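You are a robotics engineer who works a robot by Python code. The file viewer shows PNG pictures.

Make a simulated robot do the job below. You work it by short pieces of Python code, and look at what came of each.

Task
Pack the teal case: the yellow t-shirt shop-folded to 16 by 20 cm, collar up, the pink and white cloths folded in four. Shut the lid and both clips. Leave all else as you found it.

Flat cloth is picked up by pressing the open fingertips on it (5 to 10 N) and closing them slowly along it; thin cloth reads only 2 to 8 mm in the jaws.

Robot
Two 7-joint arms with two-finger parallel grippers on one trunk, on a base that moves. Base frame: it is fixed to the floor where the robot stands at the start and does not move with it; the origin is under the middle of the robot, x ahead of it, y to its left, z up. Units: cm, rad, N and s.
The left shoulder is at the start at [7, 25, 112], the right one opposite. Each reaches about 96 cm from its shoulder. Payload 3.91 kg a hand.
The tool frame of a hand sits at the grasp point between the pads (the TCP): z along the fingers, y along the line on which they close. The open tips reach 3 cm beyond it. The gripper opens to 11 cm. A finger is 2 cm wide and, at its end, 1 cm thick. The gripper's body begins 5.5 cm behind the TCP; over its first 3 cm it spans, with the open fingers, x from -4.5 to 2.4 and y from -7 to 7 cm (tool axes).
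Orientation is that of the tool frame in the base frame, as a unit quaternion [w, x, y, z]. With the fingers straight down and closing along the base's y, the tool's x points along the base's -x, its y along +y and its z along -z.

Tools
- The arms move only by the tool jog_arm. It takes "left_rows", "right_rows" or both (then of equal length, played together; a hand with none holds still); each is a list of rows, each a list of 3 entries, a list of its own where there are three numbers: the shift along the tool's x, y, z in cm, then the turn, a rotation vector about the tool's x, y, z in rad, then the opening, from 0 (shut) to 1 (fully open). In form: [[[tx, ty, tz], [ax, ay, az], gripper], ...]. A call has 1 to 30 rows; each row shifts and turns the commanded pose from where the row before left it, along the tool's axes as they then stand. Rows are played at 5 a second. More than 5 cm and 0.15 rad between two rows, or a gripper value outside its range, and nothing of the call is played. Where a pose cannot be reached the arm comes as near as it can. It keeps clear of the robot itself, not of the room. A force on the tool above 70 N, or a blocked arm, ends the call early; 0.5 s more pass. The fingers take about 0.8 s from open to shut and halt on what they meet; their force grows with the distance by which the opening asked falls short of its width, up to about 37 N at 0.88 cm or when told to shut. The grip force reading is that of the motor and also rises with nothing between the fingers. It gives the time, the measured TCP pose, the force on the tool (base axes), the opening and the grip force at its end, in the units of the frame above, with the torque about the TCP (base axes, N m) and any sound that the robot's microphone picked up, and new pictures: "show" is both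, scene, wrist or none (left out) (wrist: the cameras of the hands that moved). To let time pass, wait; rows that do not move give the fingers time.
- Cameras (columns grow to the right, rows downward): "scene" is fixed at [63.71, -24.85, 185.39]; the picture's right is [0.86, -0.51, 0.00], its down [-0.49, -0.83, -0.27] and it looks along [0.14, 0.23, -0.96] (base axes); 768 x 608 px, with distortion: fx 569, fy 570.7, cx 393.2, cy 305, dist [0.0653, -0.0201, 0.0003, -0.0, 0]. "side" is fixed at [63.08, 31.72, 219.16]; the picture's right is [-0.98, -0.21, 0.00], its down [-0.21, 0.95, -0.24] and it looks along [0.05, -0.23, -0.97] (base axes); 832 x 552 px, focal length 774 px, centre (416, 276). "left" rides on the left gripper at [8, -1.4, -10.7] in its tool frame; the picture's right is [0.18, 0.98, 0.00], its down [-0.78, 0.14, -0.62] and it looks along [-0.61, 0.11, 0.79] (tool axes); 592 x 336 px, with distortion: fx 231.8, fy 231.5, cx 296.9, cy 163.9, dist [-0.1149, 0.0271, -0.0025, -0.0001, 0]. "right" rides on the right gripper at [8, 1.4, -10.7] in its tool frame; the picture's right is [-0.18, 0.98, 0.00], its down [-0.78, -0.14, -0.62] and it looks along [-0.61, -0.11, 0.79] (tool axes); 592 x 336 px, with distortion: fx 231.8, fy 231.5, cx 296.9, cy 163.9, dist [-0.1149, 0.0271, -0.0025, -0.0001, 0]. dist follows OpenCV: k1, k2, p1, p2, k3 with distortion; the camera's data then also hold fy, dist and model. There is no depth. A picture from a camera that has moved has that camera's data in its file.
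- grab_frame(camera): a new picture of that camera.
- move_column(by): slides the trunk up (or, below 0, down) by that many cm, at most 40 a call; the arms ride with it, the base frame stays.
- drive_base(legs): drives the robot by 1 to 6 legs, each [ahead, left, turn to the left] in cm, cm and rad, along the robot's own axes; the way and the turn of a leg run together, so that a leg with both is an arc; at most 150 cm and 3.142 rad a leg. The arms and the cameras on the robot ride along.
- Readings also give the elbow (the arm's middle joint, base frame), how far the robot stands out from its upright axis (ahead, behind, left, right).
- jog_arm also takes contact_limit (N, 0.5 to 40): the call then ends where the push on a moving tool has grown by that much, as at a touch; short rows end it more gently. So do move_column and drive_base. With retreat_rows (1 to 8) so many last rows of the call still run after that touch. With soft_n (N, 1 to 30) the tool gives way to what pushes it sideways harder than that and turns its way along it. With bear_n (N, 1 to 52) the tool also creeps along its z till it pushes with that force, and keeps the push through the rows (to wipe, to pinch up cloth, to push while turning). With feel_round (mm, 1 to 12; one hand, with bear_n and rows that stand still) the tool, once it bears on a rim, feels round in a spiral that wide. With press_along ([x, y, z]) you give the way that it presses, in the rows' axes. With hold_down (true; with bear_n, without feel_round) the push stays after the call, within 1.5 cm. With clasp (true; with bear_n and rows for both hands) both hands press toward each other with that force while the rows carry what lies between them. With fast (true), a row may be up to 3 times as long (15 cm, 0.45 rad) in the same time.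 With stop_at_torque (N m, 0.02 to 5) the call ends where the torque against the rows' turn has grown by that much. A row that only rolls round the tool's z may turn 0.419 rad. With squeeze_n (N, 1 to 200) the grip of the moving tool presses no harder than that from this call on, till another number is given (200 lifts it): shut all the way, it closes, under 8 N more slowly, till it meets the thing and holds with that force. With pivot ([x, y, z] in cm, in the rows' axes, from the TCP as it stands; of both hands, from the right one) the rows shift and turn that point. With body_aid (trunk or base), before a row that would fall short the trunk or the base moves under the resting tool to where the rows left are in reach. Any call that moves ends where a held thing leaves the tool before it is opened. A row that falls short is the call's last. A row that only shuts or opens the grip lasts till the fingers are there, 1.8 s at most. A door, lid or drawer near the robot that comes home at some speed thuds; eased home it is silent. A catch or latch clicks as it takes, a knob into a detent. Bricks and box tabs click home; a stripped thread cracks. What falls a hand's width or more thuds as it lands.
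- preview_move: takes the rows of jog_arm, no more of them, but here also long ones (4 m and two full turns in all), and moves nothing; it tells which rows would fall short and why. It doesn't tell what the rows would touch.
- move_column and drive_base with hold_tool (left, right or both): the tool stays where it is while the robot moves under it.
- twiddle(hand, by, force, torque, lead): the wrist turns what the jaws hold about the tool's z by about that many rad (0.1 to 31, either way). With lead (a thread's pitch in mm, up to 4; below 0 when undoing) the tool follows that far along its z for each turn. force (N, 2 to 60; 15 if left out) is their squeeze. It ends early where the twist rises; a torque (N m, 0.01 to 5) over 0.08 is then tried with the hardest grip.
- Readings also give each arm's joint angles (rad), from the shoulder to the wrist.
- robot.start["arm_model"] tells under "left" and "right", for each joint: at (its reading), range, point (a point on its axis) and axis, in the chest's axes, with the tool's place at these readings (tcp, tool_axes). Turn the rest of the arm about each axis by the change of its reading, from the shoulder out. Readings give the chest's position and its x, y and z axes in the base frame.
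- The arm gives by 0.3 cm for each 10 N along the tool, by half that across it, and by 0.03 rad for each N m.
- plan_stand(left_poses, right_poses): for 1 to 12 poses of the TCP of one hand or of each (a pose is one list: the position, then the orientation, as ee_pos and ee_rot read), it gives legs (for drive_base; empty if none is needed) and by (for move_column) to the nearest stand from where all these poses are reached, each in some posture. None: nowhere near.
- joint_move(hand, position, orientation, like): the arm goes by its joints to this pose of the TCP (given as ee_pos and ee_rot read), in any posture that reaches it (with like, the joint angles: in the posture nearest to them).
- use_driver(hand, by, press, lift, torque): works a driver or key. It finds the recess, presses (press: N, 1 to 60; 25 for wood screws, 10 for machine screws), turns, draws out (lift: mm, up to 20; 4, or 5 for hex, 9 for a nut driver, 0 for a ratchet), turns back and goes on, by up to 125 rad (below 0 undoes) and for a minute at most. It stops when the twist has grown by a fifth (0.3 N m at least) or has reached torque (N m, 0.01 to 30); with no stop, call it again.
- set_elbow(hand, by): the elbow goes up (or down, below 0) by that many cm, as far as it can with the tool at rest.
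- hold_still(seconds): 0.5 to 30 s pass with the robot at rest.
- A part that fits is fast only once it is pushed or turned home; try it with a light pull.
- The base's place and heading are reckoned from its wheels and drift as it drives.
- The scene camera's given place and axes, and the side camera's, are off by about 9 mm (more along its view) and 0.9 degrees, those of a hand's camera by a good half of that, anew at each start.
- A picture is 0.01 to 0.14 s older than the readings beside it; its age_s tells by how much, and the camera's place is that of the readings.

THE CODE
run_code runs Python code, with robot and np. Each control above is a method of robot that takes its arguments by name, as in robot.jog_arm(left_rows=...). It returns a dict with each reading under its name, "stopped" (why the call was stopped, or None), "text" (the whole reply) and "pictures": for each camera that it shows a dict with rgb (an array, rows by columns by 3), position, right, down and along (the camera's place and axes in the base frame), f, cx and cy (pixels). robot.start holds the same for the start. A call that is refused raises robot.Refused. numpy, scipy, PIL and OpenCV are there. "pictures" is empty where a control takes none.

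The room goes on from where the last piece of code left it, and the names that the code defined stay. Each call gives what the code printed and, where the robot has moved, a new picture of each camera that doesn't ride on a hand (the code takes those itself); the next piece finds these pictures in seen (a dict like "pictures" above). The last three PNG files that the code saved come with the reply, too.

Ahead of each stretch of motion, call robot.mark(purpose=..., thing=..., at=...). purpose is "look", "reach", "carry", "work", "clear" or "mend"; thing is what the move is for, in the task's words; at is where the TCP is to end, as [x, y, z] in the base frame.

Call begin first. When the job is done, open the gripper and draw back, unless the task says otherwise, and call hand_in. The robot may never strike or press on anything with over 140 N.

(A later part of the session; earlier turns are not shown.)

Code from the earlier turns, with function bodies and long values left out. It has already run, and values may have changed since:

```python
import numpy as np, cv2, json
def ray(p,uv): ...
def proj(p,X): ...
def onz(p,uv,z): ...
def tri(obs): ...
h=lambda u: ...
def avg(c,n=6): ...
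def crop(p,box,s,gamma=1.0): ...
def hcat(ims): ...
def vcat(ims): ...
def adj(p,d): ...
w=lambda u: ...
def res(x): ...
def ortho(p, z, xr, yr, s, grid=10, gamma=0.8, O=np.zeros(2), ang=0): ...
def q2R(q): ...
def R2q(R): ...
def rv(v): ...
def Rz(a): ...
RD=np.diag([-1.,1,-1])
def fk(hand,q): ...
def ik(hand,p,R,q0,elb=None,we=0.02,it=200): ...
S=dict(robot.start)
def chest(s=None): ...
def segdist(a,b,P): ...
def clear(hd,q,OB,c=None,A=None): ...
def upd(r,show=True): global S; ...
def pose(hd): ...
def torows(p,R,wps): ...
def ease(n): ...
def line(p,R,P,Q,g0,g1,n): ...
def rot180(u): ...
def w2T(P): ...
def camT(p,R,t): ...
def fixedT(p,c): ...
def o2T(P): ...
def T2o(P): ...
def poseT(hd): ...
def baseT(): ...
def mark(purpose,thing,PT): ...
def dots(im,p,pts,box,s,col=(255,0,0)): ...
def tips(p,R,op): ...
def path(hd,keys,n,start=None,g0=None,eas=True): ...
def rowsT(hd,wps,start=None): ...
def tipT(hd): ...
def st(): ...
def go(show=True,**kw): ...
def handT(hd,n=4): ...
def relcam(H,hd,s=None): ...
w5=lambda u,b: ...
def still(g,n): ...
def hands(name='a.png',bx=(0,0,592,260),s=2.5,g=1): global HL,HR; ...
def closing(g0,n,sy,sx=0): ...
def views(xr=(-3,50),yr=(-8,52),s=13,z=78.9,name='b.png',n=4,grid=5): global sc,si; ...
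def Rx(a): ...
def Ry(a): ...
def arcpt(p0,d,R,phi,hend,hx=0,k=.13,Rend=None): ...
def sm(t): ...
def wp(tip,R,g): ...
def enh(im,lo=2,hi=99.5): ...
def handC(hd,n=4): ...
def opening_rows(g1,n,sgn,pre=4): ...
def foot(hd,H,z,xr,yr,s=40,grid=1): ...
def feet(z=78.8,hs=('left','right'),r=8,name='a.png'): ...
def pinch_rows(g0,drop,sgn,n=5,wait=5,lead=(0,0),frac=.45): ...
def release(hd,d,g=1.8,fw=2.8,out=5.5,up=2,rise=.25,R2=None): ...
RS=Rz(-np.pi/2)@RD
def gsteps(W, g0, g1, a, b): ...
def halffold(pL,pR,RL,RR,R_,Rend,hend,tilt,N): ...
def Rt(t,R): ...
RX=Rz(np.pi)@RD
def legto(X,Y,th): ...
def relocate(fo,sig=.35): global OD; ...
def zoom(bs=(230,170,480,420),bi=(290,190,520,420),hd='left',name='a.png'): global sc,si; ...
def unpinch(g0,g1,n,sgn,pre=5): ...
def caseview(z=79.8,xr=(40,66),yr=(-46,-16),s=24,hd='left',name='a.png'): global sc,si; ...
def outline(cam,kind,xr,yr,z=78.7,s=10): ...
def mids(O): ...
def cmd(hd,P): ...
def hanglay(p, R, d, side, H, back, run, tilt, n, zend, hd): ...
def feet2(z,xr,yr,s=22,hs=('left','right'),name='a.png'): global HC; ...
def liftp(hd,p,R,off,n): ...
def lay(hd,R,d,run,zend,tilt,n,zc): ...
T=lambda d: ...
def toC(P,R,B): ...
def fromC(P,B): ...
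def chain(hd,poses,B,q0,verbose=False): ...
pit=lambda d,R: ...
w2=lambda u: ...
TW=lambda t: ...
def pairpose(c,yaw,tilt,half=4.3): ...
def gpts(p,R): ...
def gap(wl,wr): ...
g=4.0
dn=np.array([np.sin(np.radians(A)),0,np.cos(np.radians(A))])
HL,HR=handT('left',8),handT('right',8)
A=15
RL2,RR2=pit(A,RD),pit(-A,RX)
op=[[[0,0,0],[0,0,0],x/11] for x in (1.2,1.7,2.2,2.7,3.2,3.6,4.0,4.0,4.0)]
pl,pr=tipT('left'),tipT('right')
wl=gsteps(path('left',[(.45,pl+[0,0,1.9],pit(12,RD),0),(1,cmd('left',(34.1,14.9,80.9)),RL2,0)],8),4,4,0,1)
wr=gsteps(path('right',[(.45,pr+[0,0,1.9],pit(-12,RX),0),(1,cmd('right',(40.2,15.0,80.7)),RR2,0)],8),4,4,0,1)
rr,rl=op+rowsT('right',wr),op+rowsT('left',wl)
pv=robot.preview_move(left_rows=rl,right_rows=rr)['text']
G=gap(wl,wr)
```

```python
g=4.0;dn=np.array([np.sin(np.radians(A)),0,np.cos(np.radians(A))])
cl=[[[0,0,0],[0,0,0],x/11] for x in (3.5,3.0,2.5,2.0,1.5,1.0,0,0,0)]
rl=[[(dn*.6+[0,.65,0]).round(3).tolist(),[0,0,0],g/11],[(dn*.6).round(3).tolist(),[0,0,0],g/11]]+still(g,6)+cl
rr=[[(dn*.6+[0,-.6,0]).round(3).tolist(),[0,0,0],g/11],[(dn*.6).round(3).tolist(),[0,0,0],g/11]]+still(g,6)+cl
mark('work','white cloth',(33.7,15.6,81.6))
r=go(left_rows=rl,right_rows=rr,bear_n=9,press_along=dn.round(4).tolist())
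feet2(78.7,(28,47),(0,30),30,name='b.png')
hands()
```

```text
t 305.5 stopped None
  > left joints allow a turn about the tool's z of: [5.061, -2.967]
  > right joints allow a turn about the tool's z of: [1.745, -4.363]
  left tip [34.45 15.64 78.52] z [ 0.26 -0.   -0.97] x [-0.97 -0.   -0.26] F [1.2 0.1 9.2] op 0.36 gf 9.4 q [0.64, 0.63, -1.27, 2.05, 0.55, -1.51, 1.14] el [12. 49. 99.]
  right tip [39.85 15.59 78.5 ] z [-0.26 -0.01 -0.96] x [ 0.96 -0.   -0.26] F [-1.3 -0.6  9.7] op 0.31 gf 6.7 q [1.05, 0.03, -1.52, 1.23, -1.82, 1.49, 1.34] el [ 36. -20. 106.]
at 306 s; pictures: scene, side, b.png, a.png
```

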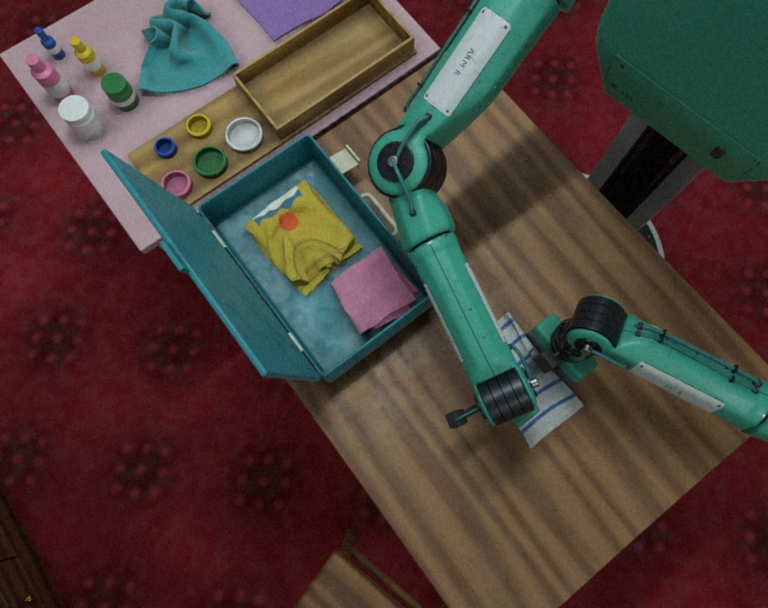

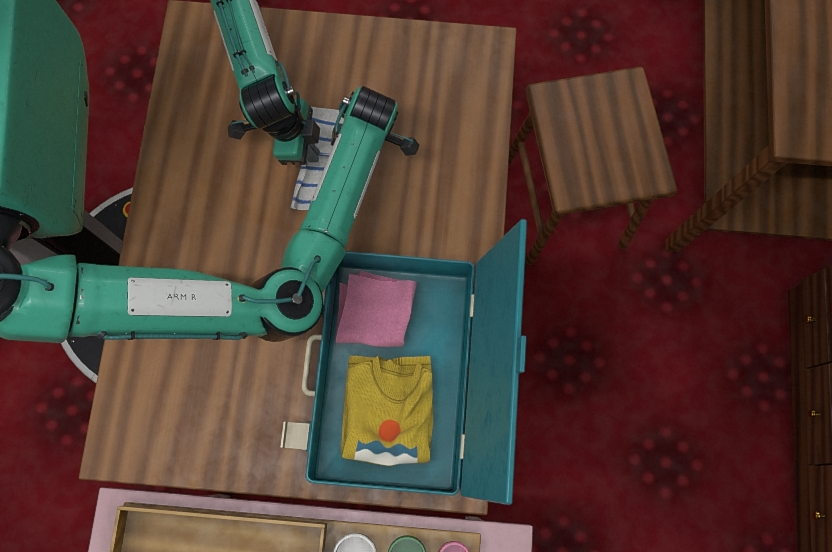

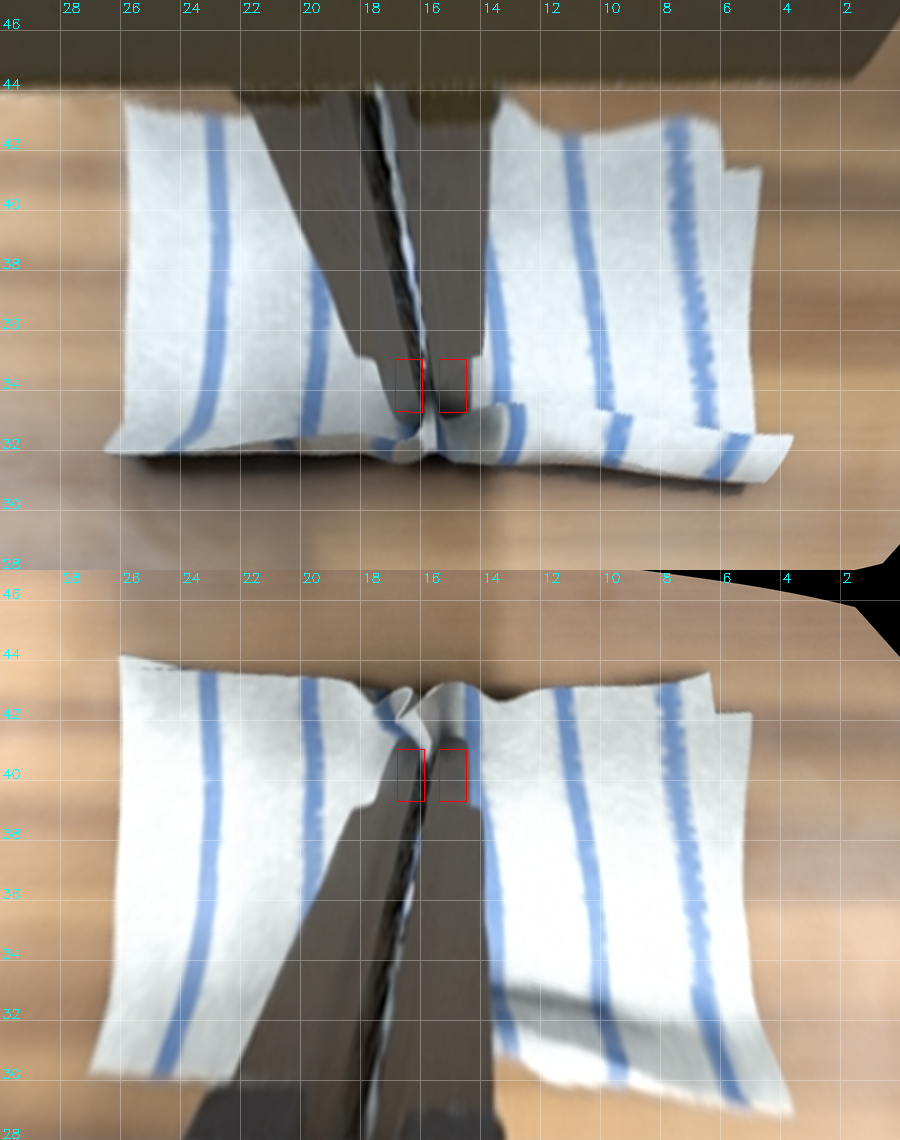

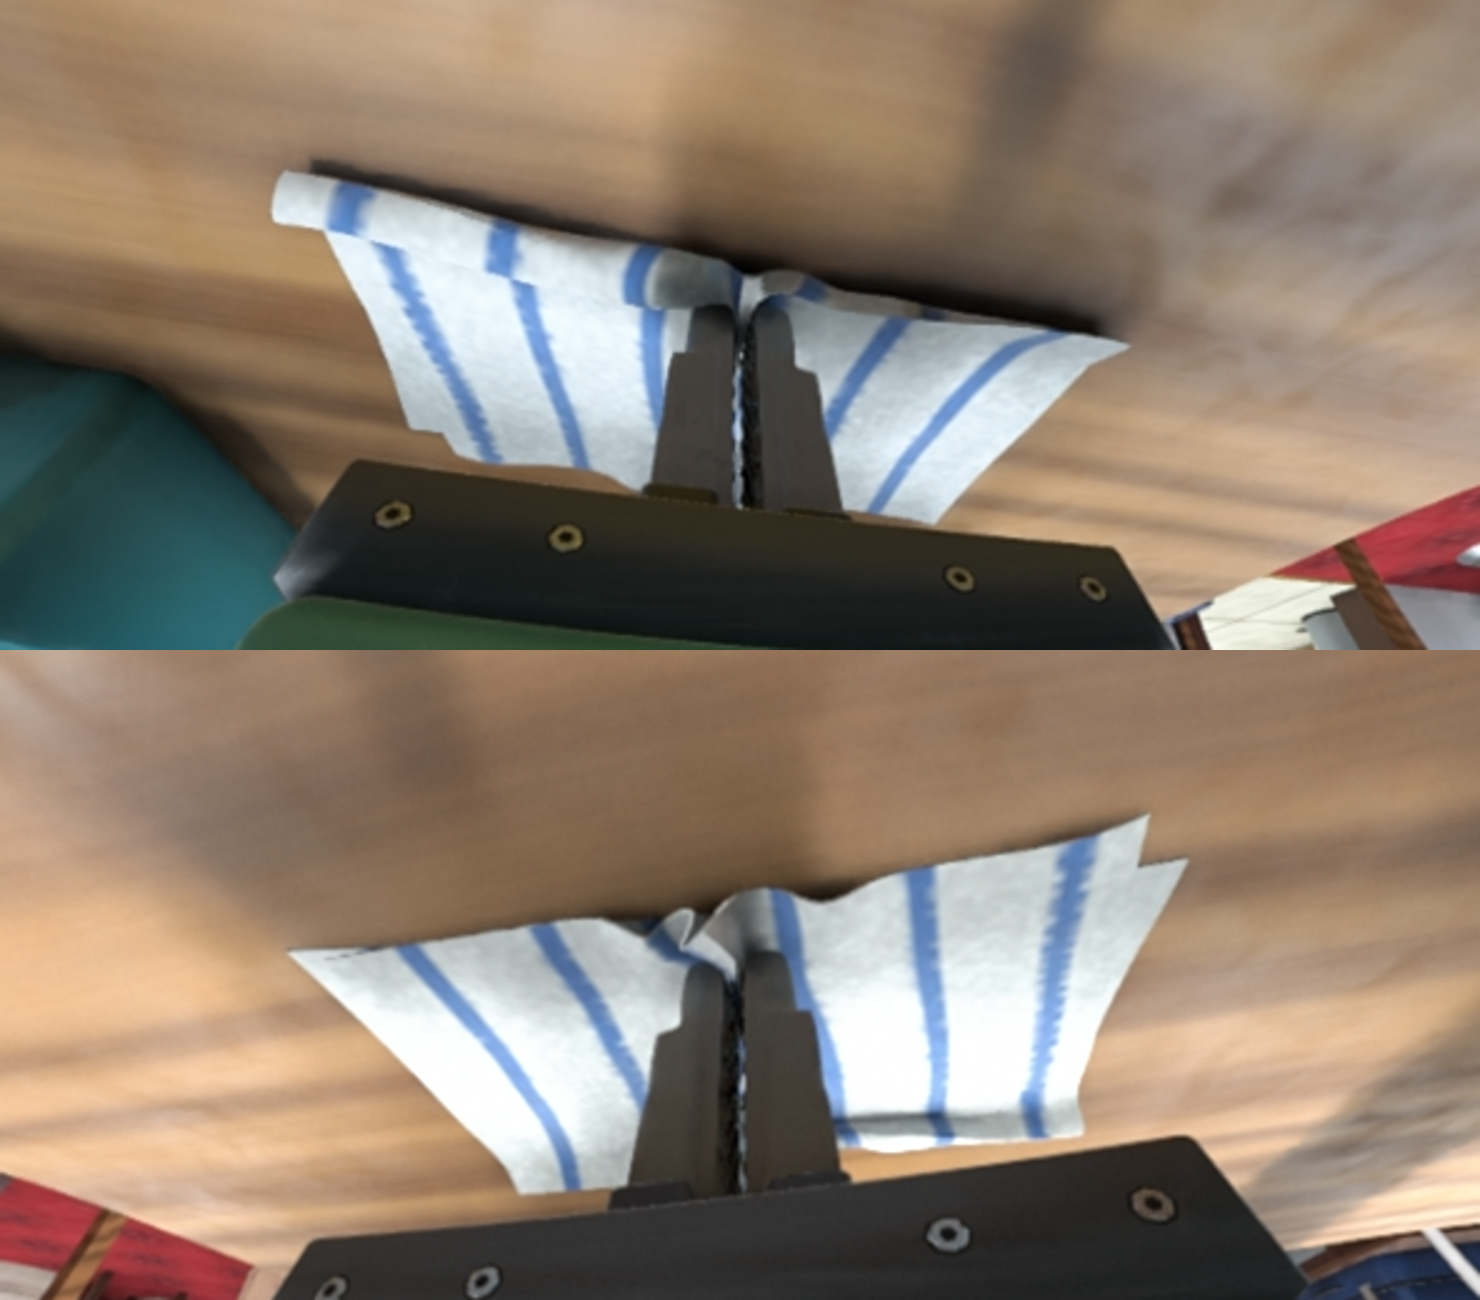

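```python
pl,pr=tipT('left'),tipT('right');RLn,RRn=poseT('left')[1],poseT('right')[1]
wl=liftp('left',pl,RL2,(0,0,14),14);wr=liftp('right',pr,RR2,(0,0,14),14)
rr,rl=rowsT('right',wr),rowsT('left',wl)
pv=robot.preview_move(left_rows=rl,right_rows=rr)['text'];print(pv)
if pv.startswith('every row'):
    mark('work','white cloth',pl+[0,0,17])
    r=go(left_rows=rl,right_rows=rr)
    hands()
    sc=fixedT(avg('scene',4),'scene');si=fixedT(avg('side',4),'side')
    hcat([crop(sc,(420,260,660,500),3.2),crop(si,(220,30,420,270),3.2)]).save('b.png')
```

```text
every row is in reach
t 308.6 stopped None
  > left joints allow a turn about the tool's z of: [4.887, -2.094]
  > right joints allow a turn about the tool's z of: [1.571, -4.363]
  left tip [34.52 15.53 92.18] z [ 0.25  0.   -0.97] x [-0.97  0.   -0.25] F [0.3 0.3 0.3] op 0.28 gf 6.4 q [0.8, 0.61, -1.13, 2.25, 0.79, -1.81, 1.2] el [ 16.  49. 103.]
  right tip [39.87 15.52 92.15] z [-0.26 -0.   -0.97] x [ 0.97 -0.   -0.26] F [-0.   0.2 -0.4] op 0.31 gf 6.2 q [1.21, 0.08, -1.42, 1.43, -1.69, 1.66, 1.48] el [ 39. -21. 112.]
at 310 s; pictures: scene, side, a.png, b.png
```

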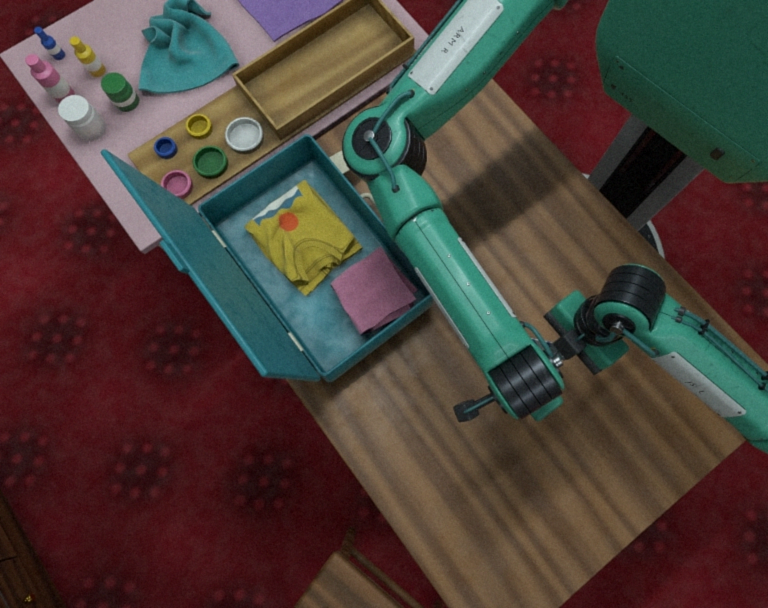

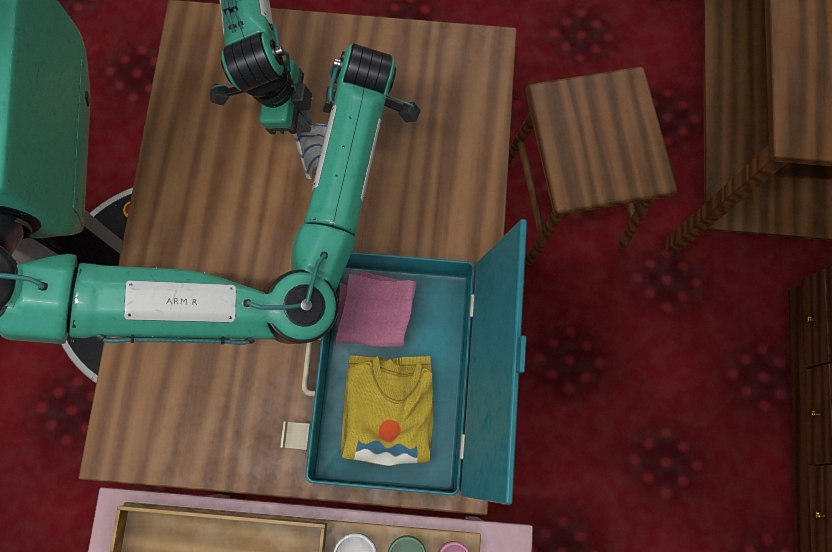

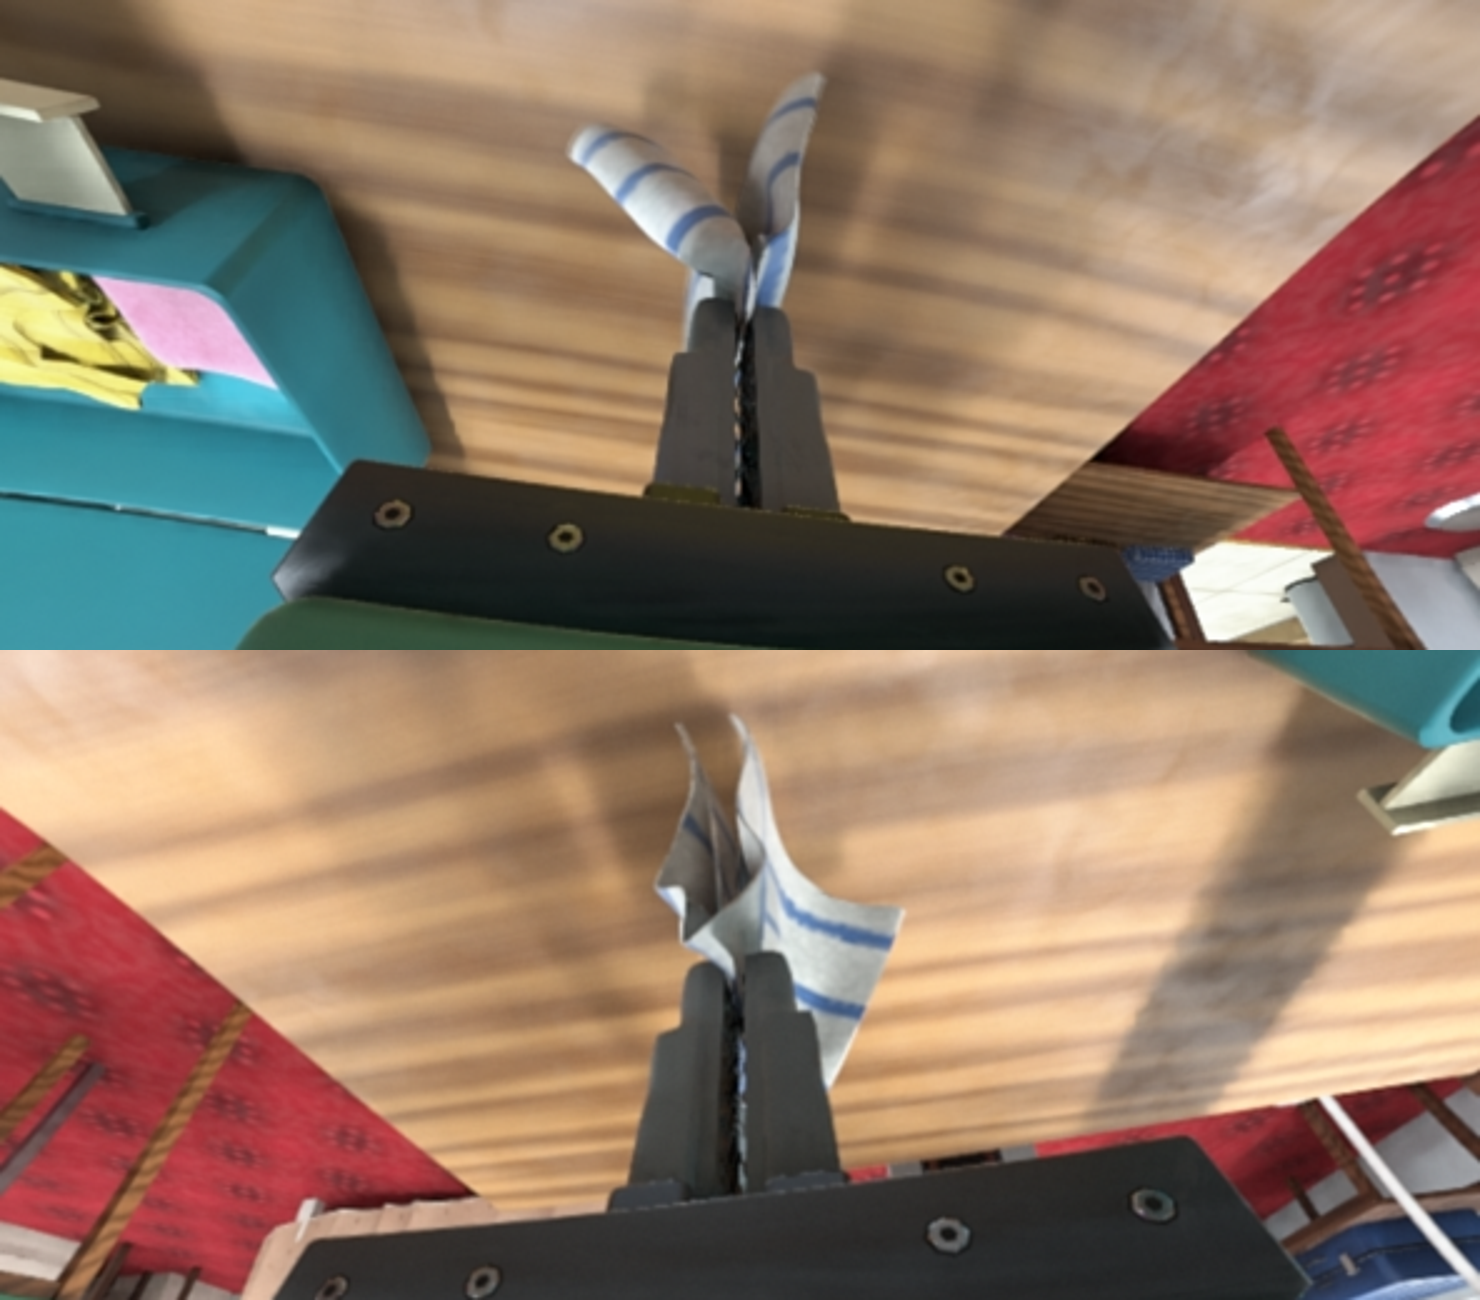

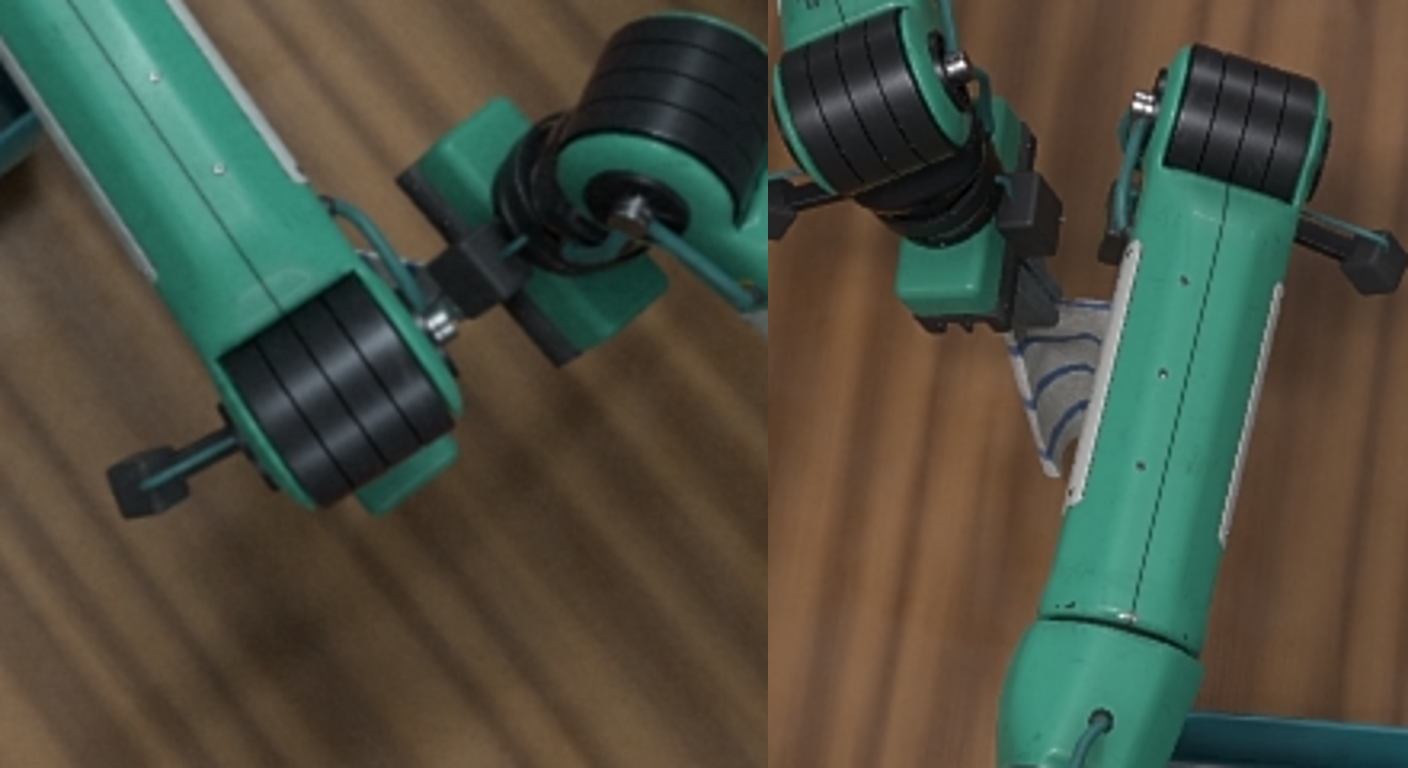

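```python
HLc,HRc=handC('left',10),handC('right',10)
hcat([crop(HLc,(215,15,345,145),6.5,1),crop(HRc,(245,15,375,190),4.83,1)]).save('a.png')
sc=fixedT(avg('scene',10),'scene');si=fixedT(avg('side',10),'side')
hcat([crop(sc,(505,310,585,390),9),crop(si,(275,105,355,185),9)]).save('b.png')
print(HLc['position'],HRc['position'],sc['position'],si['position'])
f1=lambda u:(np.array(u,float)+.5)/2.5-.5
print(tri([(HLc,f1((572,152))),(HRc,f1((903,260))),(si,(275+(1053-768)/3.2-55,30+475/3.2))]))
```

```text
[ 22.82072822  14.13533222 103.73650126] [ 50.96237215  14.18229873 102.82337075] [ 63.93747264  13.18231609 184.6433548 ] [ 57.1293751  -42.84087444 219.33960854]
(array([34.479314  ,  9.14729585, 83.66647005]), [np.float64(0.15754912566192547), np.float64(0.17525089959150453), np.float64(0.16396580186937332)])
at 310 s; pictures: a.png, b.png
```

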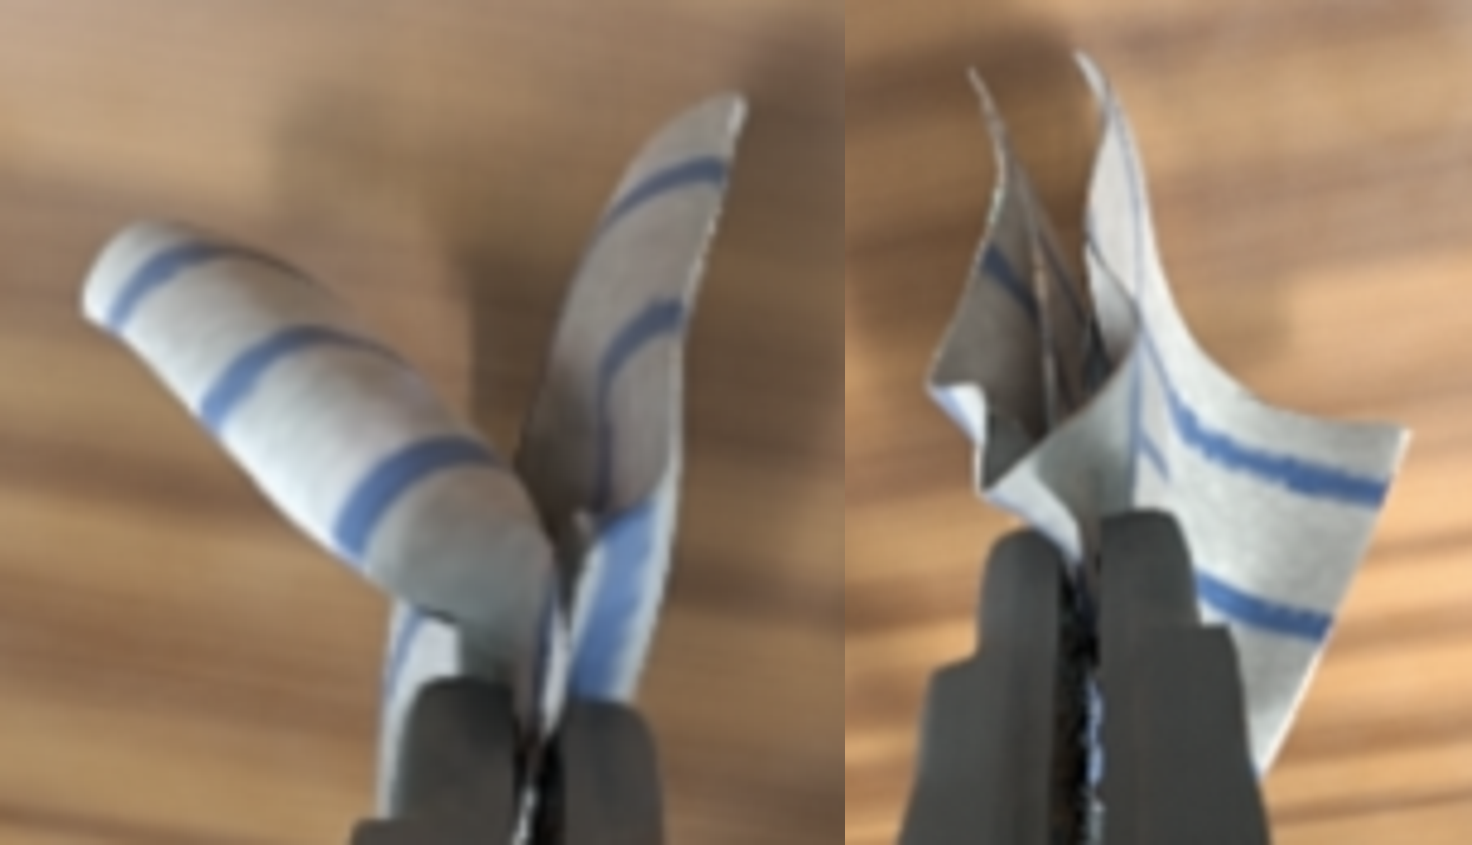

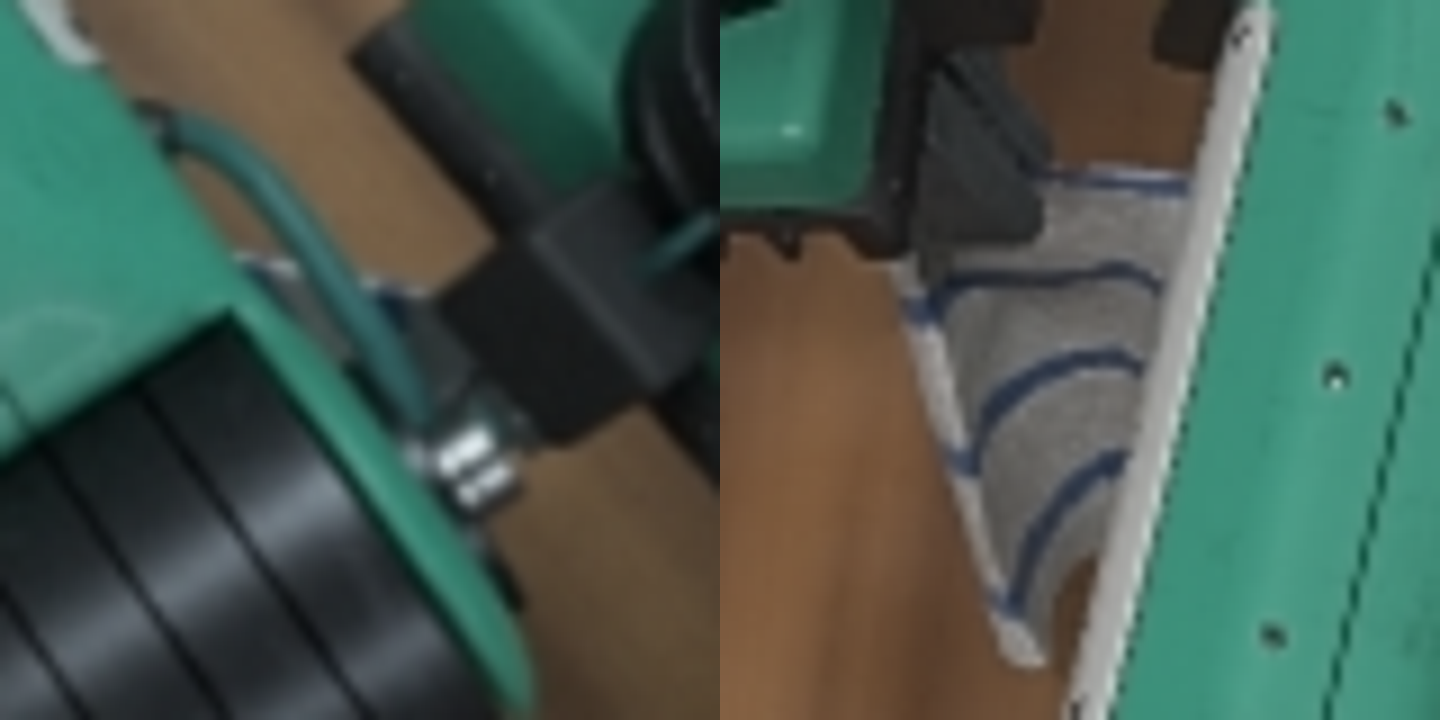

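```python
HALF=3.0
def pairpose(c,yaw,tilt,half=HALF):
    Q=Rz(yaw)@Rx(np.radians(tilt))
    return (np.array(c)+Q@[-half,0,0],Q@RL2),(np.array(c)+Q@[half,0,0],Q@RR2)
K=[('m1',(36,0,98),-.8,0),('front',(36,-15,98),-np.pi/2,0),('in',(48,-15,93.5),-np.pi/2,-3),('end',(56.5,-15,82.2),-np.pi/2,-10)]
def lidp(phi,r): return np.array([66-r*np.cos(np.radians(phi)),-25.3,87.7+r*np.sin(np.radians(phi))])
PL=[(k[0],)+pairpose(*k[1:])[0] for k in K]+[('park',(40,5,98),RS),('hold',(47,-25,88.3),RD)]
PR=[(k[0],)+pairpose(*k[1:])[1] for k in K]+[('m',(50,-25,108),RX),('m',(60,-25,118),Rz(.8)@RX),('lid101',lidp(101,25.5),pit(10,RS)),('lid60',lidp(60,25.5),pit(30,RS)),('lid25',lidp(25,25.5),pit(55,RS)),('lid0',lidp(0,25.5),pit(68,RS)),('clipR0',(35,-37.8,82),pit(50,RS)),('clipR1',(40,-37.8,87),pit(50,RS)),('clipL0',(35,-12.8,82),pit(50,RS)),('clipL1',(40,-12.8,87),pit(50,RS))]
for B in [(-9,-9,-.15,125.75),(-12,-11,-.1,125.75),(-7,-7,-.2,125.75)]:
    print(B,np.hypot(B[0]-5.3,B[1]+43))
    for o in chain('left',PL,B,S['left_joint angles']): print('  L',*o)
    for o in chain('right',PR,B,S['right_joint angles']): print('  R',*o)
```

```text
(-9, -9, -0.15, 125.75) 36.884820726146955
  L m1 0.0 0.08 4 31 [0.85, 0.9, -1.01, 2.43, 1.08, -1.66, 0.68] [26.0, 42.0, 109.0]
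  L front 0.0 0.36 6 41 [1.01, 0.53, -1.14, 2.12, 1.21, -1.65, 0.0] [34.0, 29.0, 108.0]
  L in 0.0 0.45 6 53 [1.02, 0.49, -1.13, 1.72, 1.25, -1.55, -0.33] [35.0, 27.0, 108.0]
  L end 0.0 0.56 6 67 [0.99, 0.33, -1.15, 1.17, 1.29, -1.45, -0.69] [35.0, 21.0, 105.0]
  L park 0.0 0.24 6 40 [1.07, 0.86, -1.16, 2.15, 1.32, -1.76, -0.23] [30.0, 40.0, 113.0]
  L hold 0.0 0.24 6 63 [0.98, 0.04, -1.15, 1.35, 0.9, -1.77, 1.27] [35.0, 9.0, 104.0]
  R m1 0.0 0.36 6 56 [1.21, 0.07, -1.33, 1.61, -1.71, 1.65, 2.14] [31.0, -41.0, 112.0]
  R front 0.0 0.18 7 44 [1.04, 0.5, -1.16, 2.03, -1.85, 1.63, 2.82] [23.0, -57.0, 109.0]
  R in 0.0 0.44 6 57 [1.09, 0.36, -1.2, 1.57, -1.82, 1.56, 2.53] [26.0, -52.0, 109.0]
  R end 0.0 0.52 2 71 [1.08, 0.11, -1.23, 0.91, -1.8, 1.48, 2.15] [29.0, -43.0, 108.0]
  R m 0.0 0.18 6 57 [1.41, 0.4, -1.25, 1.58, -1.71, 1.83, 0.99] [29.0, -54.0, 121.0]
  R m 0.0 0.12 6 68 [1.62, 0.2, -1.25, 1.07, -1.68, 1.89, -0.09] [32.0, -46.0, 129.0]
  R lid101 0.0 0.42 6 74 [1.62, 0.03, -1.35, 0.65, -1.79, 1.59, -1.12] [33.0, -40.0, 128.0]
  R lid60 0.0 0.51 6 49 [1.49, 0.53, -1.4, 1.86, -2.07, 1.5, -0.42] [26.0, -58.0, 124.0]
  R lid25 0.0 0.02 5 36 [1.79, 0.44, -2.3, 2.29, -2.84, 1.34, 0.59] [27.0, -55.0, 133.0]
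  R lid0 4.61 0.02 5 41 [1.63, 0.06, -2.55, 2.12, -2.84, 1.64, 0.98] [33.0, -42.0, 127.0]
  R clipR0 6.06 0.02 3 39 [1.63, 0.56, -2.55, 2.2, -2.84, 1.19, 0.58] [25.0, -60.0, 126.0]
  R clipR1 2.41 0.02 5 39 [-0.15, 0.19, -0.06, 2.19, -2.84, 1.15, -1.6] [-11.0, -41.0, 87.0]
  R clipL0 7.82 0.02 2 44 [-0.56, -0.38, -0.25, 2.03, -2.84, 0.56, -2.26] [-21.0, -17.0, 93.0]
  R clipL1 9.34 0.02 2 43 [-0.39, -0.38, -0.23, 2.05, -2.84, 0.75, -2.17] [-16.0, -18.0, 91.0]
(-12, -11, -0.1, 125.75) 36.37705320665763
  L m1 0.0 0.18 4 34 [0.85, 0.87, -0.98, 2.33, 1.11, -1.65, 0.55] [21.0, 41.0, 109.0]
  L front 0.0 0.36 6 44 [1.01, 0.51, -1.11, 2.03, 1.23, -1.65, -0.12] [30.0, 28.0, 108.0]
  L in 0.0 0.44 6 57 [1.04, 0.44, -1.11, 1.6, 1.26, -1.57, -0.45] [31.0, 25.0, 108.0]
  L end 0.0 0.55 6 70 [1.03, 0.24, -1.13, 0.98, 1.29, -1.46, -0.83] [32.0, 17.0, 106.0]
  L park 0.0 0.26 6 44 [1.11, 0.82, -1.18, 2.03, 1.32, -1.75, -0.35] [26.0, 39.0, 114.0]
  L hold 0.0 0.28 6 65 [1.02, 0.01, -1.17, 1.25, 0.92, -1.73, 1.18] [31.0, 8.0, 106.0]
  R m1 0.0 0.37 6 59 [1.22, 0.06, -1.32, 1.52, -1.71, 1.64, 2.11] [30.0, -41.0, 113.0]
  R front 0.0 0.19 7 46 [1.04, 0.48, -1.13, 1.96, -1.86, 1.65, 2.81] [22.0, -56.0, 108.0]
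  R in 0.0 0.43 6 59 [1.09, 0.34, -1.15, 1.49, -1.85, 1.58, 2.5] [25.0, -51.0, 109.0]
  R end 0.0 0.47 2 73 [1.09, 0.07, -1.17, 0.77, -1.83, 1.48, 2.1] [28.0, -41.0, 108.0]
  R m 0.0 0.17 6 59 [1.41, 0.38, -1.23, 1.5, -1.74, 1.84, 0.97] [28.0, -53.0, 121.0]
  R m 0.0 0.13 6 70 [1.63, 0.17, -1.24, 0.96, -1.72, 1.88, -0.13] [31.0, -45.0, 129.0]
  R lid101 0.0 0.35 2 76 [1.64, -0.05, -1.34, 0.41, -1.82, 1.56, -1.22] [32.0, -36.0, 129.0]
  R lid60 0.0 0.59 6 51 [1.59, 0.53, -1.52, 1.79, -2.02, 1.42, -0.39] [26.0, -58.0, 127.0]
  R lid25 0.0 0.02 5 38 [1.61, 0.55, -2.09, 2.23, -2.84, 1.39, 0.37] [25.0, -59.0, 126.0]
  R lid0 3.96 0.02 3 43 [1.64, 0.07, -2.55, 2.07, -2.84, 1.6, 0.98] [32.0, -42.0, 127.0]
  R clipR0 5.37 0.02 3 40 [1.63, 0.54, -2.55, 2.16, -2.84, 1.2, 0.63] [25.0, -59.0, 126.0]
  R clipR1 2.93 0.02 5 40 [0.14, 0.72, -0.53, 2.15, -2.84, 1.12, -0.9] [-4.0, -62.0, 96.0]
  R clipL0 0.0 0.02 5 46 [1.39, 0.03, -2.32, 1.97, -2.84, 1.52, 0.75] [31.0, -40.0, 118.0]
  R clipL1 0.0 0.12 5 46 [1.51, 0.08, -2.25, 1.97, -2.75, 1.43, 0.66] [32.0, -42.0, 122.0]
(-7, -7, -0.2, 125.75) 38.043264844121886
  L m1 0.26 0.02 4 28 [1.37, 0.97, -1.61, 2.49, 1.14, -1.39, 0.95] [34.0, 43.0, 121.0]
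  L front 0.0 0.34 4 39 [1.4, 0.6, -1.59, 2.18, 1.34, -1.3, 0.21] [42.0, 30.0, 120.0]
  L in 0.0 0.72 4 51 [1.34, 0.59, -1.57, 1.79, 1.45, -1.24, -0.17] [41.0, 30.0, 118.0]
  L end 0.0 0.8 6 64 [1.19, 0.44, -1.55, 1.28, 1.57, -1.2, -0.56] [41.0, 24.0, 112.0]
  L park 0.0 0.29 4 38 [1.39, 0.93, -1.55, 2.23, 1.42, -1.54, -0.08] [35.0, 42.0, 121.0]
  L hold 0.0 0.44 6 61 [1.19, 0.12, -1.46, 1.41, 1.19, -1.57, 1.47] [42.0, 12.0, 111.0]
  R m1 0.0 0.35 6 55 [1.2, 0.07, -1.34, 1.67, -1.71, 1.65, 2.15] [31.0, -41.0, 112.0]
  R front 0.0 0.2 7 43 [1.02, 0.5, -1.15, 2.07, -1.85, 1.66, 2.8] [22.0, -56.0, 108.0]
  R in 0.0 0.42 6 56 [1.07, 0.36, -1.18, 1.61, -1.84, 1.59, 2.51] [25.0, -51.0, 108.0]
  R end 0.0 0.51 6 70 [1.06, 0.12, -1.22, 0.97, -1.83, 1.5, 2.15] [28.0, -42.0, 107.0]
  R m 0.0 0.16 6 56 [1.4, 0.39, -1.23, 1.62, -1.72, 1.85, 0.98] [28.0, -53.0, 120.0]
  R m 0.0 0.11 6 67 [1.61, 0.2, -1.23, 1.12, -1.69, 1.9, -0.09] [32.0, -46.0, 128.0]
  R lid101 0.0 0.41 6 73 [1.61, 0.04, -1.34, 0.73, -1.8, 1.6, -1.1] [34.0, -40.0, 128.0]
  R lid60 0.0 0.52 6 48 [1.51, 0.54, -1.42, 1.89, -2.06, 1.48, -0.43] [26.0, -58.0, 124.0]
  R lid25 0.21 0.02 3 35 [2.01, 0.2, -2.55, 2.32, -2.84, 1.24, 0.9] [29.0, -47.0, 141.0]
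  R lid0 5.27 0.02 3 40 [1.64, 0.05, -2.55, 2.15, -2.84, 1.64, 0.97] [34.0, -41.0, 127.0]
  R clipR0 0.51 0.02 2 38 [-0.31, -0.38, 0.27, 2.21, -2.84, 1.1, -2.3] [-12.0, -17.0, 90.0]
  R clipR1 1.76 0.02 5 38 [-0.17, 0.14, -0.04, 2.2, -2.84, 1.15, -1.68] [-11.0, -37.0, 86.0]
  R clipL0 7.07 0.02 2 43 [-0.6, -0.38, -0.26, 2.07, -2.84, 0.58, -2.29] [-21.0, -14.0, 94.0]
  R clipL1 8.7 0.02 2 42 [-0.43, -0.38, -0.25, 2.09, -2.84, 0.76, -2.21] [-16.0, -15.0, 91.0]
at 310 s; pictures: none, as the robot has not moved
```

```python
PL=[(k[0],)+pairpose(*k[1:])[0] for k in K]+[('m',(52,-15,105),RS),('lid101',lidp(101,25.5),pit(12,RS)),('lid60',lidp(60,25.5),pit(30,RS)),('lid25',lidp(25,25.5),pit(55,RS)),('lid0',lidp(0,25.5),pit(68,RS)),('clipL0',(36,-12.8,82),pit(45,RS)),('clipL1',(40,-12.8,87),pit(45,RS)),('clipR0',(36,-37.8,82),Rz(-.3)@pit(40,RS)),('clipR1',(40,-37.8,87),Rz(-.3)@pit(40,RS))]
PR=[(k[0],)+pairpose(*k[1:])[1] for k in K]+[('park',(35,-45,100),Rz(-.8)@RX),('hold',(47,-25,88.3),RX),('clipR0',(36,-37.8,81.5),pit(28,RX)),('clipR1',(40,-37.8,87),pit(28,RX))]
for B in [(-6,-8,-.3,125.75),(-9,-11,-.28,120),(-12,-12,-.25,116)]:
    print(B,np.hypot(B[0]-5.3,B[1]+43))
    for o in chain('left',PL,B,[1.0,.6,-1.25,2.2,1.0,-1.6,.9]): print('  L',*o)
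    for o in chain('right',PR,B,S['right_joint angles']): print('  R',*o)
```

```text
(-6, -8, -0.3, 125.75) 36.778934187928826
  L m1 3.09 0.02 4 28 [2.03, 0.96, -2.36, 2.49, 1.28, -0.99, 1.03] [39.0, 38.0, 135.0]
  L front 0.0 0.22 4 35 [1.94, 0.61, -2.19, 2.29, 1.43, -0.83, 0.4] [45.0, 25.0, 137.0]
  L in 0.0 0.42 3 47 [1.78, 0.65, -2.15, 1.92, 1.67, -0.84, -0.09] [45.0, 26.0, 132.0]
  L end 0.0 0.52 3 61 [1.48, 0.56, -2.05, 1.44, 1.89, -0.88, -0.54] [47.0, 23.0, 122.0]
  L m 0.0 0.61 3 53 [1.88, 0.49, -1.95, 1.73, 1.81, -1.31, -0.11] [46.0, 20.0, 136.0]
  L lid101 0.0 0.52 2 71 [1.84, 0.12, -1.92, 0.9, 1.8, -1.4, -0.52] [46.0, 5.0, 136.0]
  L lid60 0.0 0.6 3 52 [1.97, 0.21, -1.96, 1.75, 1.39, -1.33, 0.28] [45.0, 10.0, 141.0]
  L lid25 0.0 0.31 2 45 [1.8, -0.09, -2.17, 1.99, 0.9, -1.66, 0.95] [43.0, -3.0, 134.0]
  L lid0 0.0 0.12 2 51 [1.51, -0.28, -2.41, 1.8, 0.67, -1.86, 1.13] [40.0, -9.0, 122.0]
  L clipL0 0.0 0.11 3 41 [1.49, -0.0, -2.46, 2.13, 0.62, -1.64, 1.22] [45.0, 1.0, 121.0]
  L clipL1 0.0 0.16 3 39 [1.64, 0.08, -2.41, 2.18, 0.67, -1.57, 1.13] [47.0, 4.0, 127.0]
  L clipR0 0.0 0.29 2 57 [1.13, -0.11, -1.9, 1.59, 0.45, -1.55, 0.35] [40.0, -2.0, 109.0]
  L clipR1 0.0 0.34 2 56 [1.22, -0.06, -1.83, 1.63, 0.52, -1.55, 0.28] [42.0, -1.0, 112.0]
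  R m1 0.0 0.34 2 57 [1.2, -0.06, -1.37, 1.6, -1.71, 1.66, 2.12] [30.0, -40.0, 112.0]
  R front 0.0 0.22 7 45 [1.06, 0.37, -1.21, 2.01, -1.85, 1.66, 2.78] [21.0, -56.0, 108.0]
  R in 0.0 0.41 6 58 [1.09, 0.22, -1.22, 1.54, -1.85, 1.59, 2.49] [25.0, -51.0, 108.0]
  R end 0.0 0.37 2 72 [1.08, -0.03, -1.26, 0.86, -1.83, 1.5, 2.11] [28.0, -41.0, 108.0]
  R park 0.0 0.26 6 44 [1.16, 0.89, -1.18, 2.04, -1.77, 1.74, 1.59] [8.0, -70.0, 116.0]
  R hold 0.0 0.43 6 57 [1.16, 0.31, -1.44, 1.59, -1.96, 1.58, 0.95] [24.0, -54.0, 111.0]
  R clipR0 0.0 0.2 5 41 [0.86, 0.85, -1.51, 2.12, -2.66, 1.17, 1.12] [5.0, -68.0, 108.0]
  R clipR1 0.0 0.36 5 42 [0.97, 0.82, -1.45, 2.11, -2.5, 1.24, 1.07] [8.0, -67.0, 110.0]
(-9, -11, -0.28, 120) 35.04982168285596
  L m1 1.72 0.02 4 28 [2.18, 1.14, -2.27, 2.49, 1.48, -1.12, 0.78] [29.0, 41.0, 129.0]
  L front 0.0 0.24 4 36 [1.99, 0.75, -2.07, 2.27, 1.64, -0.96, 0.15] [39.0, 29.0, 132.0]
  L in 0.0 0.51 3 48 [1.83, 0.73, -2.05, 1.89, 1.79, -0.98, -0.25] [40.0, 27.0, 127.0]
  L end 0.0 0.57 3 61 [1.55, 0.61, -2.0, 1.42, 1.95, -1.01, -0.62] [43.0, 23.0, 119.0]
  L m 0.0 0.61 6 55 [1.96, 0.53, -1.93, 1.66, 1.89, -1.4, -0.24] [41.0, 20.0, 133.0]
  L lid101 0.0 0.48 2 73 [1.89, 0.08, -1.92, 0.73, 1.85, -1.47, -0.68] [41.0, 2.0, 132.0]
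  L lid60 0.0 0.61 3 53 [2.06, 0.28, -1.95, 1.71, 1.49, -1.33, 0.13] [40.0, 11.0, 138.0]
  L lid25 0.0 0.38 6 43 [1.91, 0.03, -2.12, 2.07, 0.92, -1.62, 0.85] [41.0, 0.0, 133.0]
  L lid0 0.0 0.17 6 47 [1.66, -0.18, -2.36, 1.95, 0.68, -1.84, 1.1] [40.0, -8.0, 122.0]
  L clipL0 0.0 0.14 3 37 [1.65, 0.11, -2.43, 2.26, 0.63, -1.59, 1.15] [44.0, 3.0, 122.0]
  L clipL1 0.0 0.2 3 36 [1.78, 0.22, -2.37, 2.28, 0.69, -1.52, 1.02] [44.0, 8.0, 127.0]
  L clipR0 0.0 0.32 2 53 [1.41, -0.08, -2.0, 1.73, 0.67, -1.47, 0.47] [40.0, -4.0, 113.0]
  L clipR1 0.0 0.38 2 53 [1.49, -0.02, -1.93, 1.74, 0.74, -1.45, 0.38] [42.0, -2.0, 116.0]
  R m1 0.0 0.27 2 60 [1.34, -0.14, -1.35, 1.47, -1.59, 1.66, 2.11] [30.0, -40.0, 112.0]
  R front 0.0 0.16 7 47 [1.25, 0.31, -1.25, 1.93, -1.71, 1.62, 2.84] [23.0, -57.0, 109.0]
  R in 0.0 0.43 6 60 [1.26, 0.17, -1.28, 1.45, -1.71, 1.58, 2.53] [26.0, -52.0, 108.0]
  R end 0.0 0.31 2 73 [1.21, -0.09, -1.32, 0.77, -1.71, 1.51, 2.13] [28.0, -42.0, 107.0]
  R park 0.0 0.21 6 45 [1.33, 0.81, -1.22, 1.99, -1.65, 1.8, 1.66] [10.0, -71.0, 114.0]
  R hold 0.0 0.4 6 58 [1.29, 0.24, -1.45, 1.52, -1.84, 1.61, 0.98] [25.0, -55.0, 109.0]
  R clipR0 0.0 0.33 5 40 [1.02, 0.79, -1.53, 2.16, -2.54, 1.28, 1.18] [7.0, -70.0, 105.0]
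  R clipR1 0.0 0.4 4 41 [1.13, 0.75, -1.46, 2.11, -2.38, 1.34, 1.12] [10.0, -69.0, 107.0]
(-12, -12, -0.25, 116) 35.500563375811375
  L m1 0.0 0.06 4 30 [1.14, 1.17, -0.97, 2.46, 1.45, -1.62, 0.67] [25.0, 42.0, 110.0]
  L front 0.0 0.34 4 39 [1.23, 0.74, -1.08, 2.18, 1.5, -1.66, 0.04] [35.0, 29.0, 107.0]
  L in 0.0 0.4 6 51 [1.2, 0.7, -1.11, 1.79, 1.47, -1.6, -0.3] [36.0, 27.0, 105.0]
  L end 0.0 0.48 6 63 [1.12, 0.56, -1.16, 1.32, 1.46, -1.52, -0.63] [36.0, 22.0, 102.0]
  L m 0.0 0.08 6 58 [1.5, 0.47, -1.18, 1.53, 1.49, -1.93, -0.29] [40.0, 18.0, 114.0]
  L lid101 0.0 0.14 4 77 [1.79, -0.16, -1.34, 0.18, 1.3, -1.65, -1.0] [35.0, -7.0, 125.0]
  L lid60 0.0 0.22 6 56 [1.65, 0.29, -1.34, 1.6, 1.12, -1.79, -0.12] [41.0, 11.0, 120.0]
  L lid25 0.0 0.07 6 44 [1.5, 0.24, -1.65, 2.04, 0.59, -1.94, 0.34] [41.0, 8.0, 113.0]
  L lid0 0.0 0.02 6 46 [1.4, 0.12, -2.0, 1.98, 0.27, -1.99, 0.59] [39.0, 4.0, 108.0]
  L clipL0 0.0 0.21 6 36 [1.35, 0.46, -1.98, 2.28, 0.43, -1.79, 0.6] [39.0, 18.0, 107.0]
  L clipL1 0.0 0.24 4 36 [1.45, 0.53, -1.9, 2.28, 0.55, -1.74, 0.5] [39.0, 20.0, 111.0]
  L clipR0 0.0 0.4 2 52 [1.35, -0.0, -1.83, 1.76, 0.62, -1.54, 0.28] [38.0, -1.0, 107.0]
  L clipR1 0.0 0.44 2 53 [1.43, 0.04, -1.75, 1.74, 0.7, -1.52, 0.18] [39.0, 1.0, 110.0]
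  R m1 0.0 0.25 2 62 [1.44, -0.15, -1.34, 1.36, -1.51, 1.67, 2.07] [28.0, -40.0, 112.0]
  R front 0.0 0.17 7 50 [1.37, 0.3, -1.26, 1.84, -1.61, 1.61, 2.83] [23.0, -57.0, 109.0]
  R in 0.0 0.43 6 62 [1.36, 0.15, -1.3, 1.36, -1.63, 1.58, 2.51] [25.0, -51.0, 108.0]
  R end 0.0 0.26 2 74 [1.3, -0.14, -1.34, 0.64, -1.63, 1.54, 2.08] [27.0, -40.0, 106.0]
  R park 0.0 0.18 6 48 [1.42, 0.78, -1.23, 1.92, -1.59, 1.83, 1.67] [10.0, -71.0, 113.0]
  R hold 0.0 0.38 6 60 [1.37, 0.22, -1.44, 1.45, -1.78, 1.63, 0.96] [24.0, -54.0, 108.0]
  R clipR0 0.0 0.37 4 40 [1.11, 0.78, -1.5, 2.15, -2.43, 1.33, 1.18] [8.0, -70.0, 103.0]
  R clipR1 0.0 0.43 4 42 [1.22, 0.73, -1.44, 2.08, -2.28, 1.38, 1.11] [10.0, -69.0, 106.0]
at 310 s; pictures: none, as the robot has not moved
```

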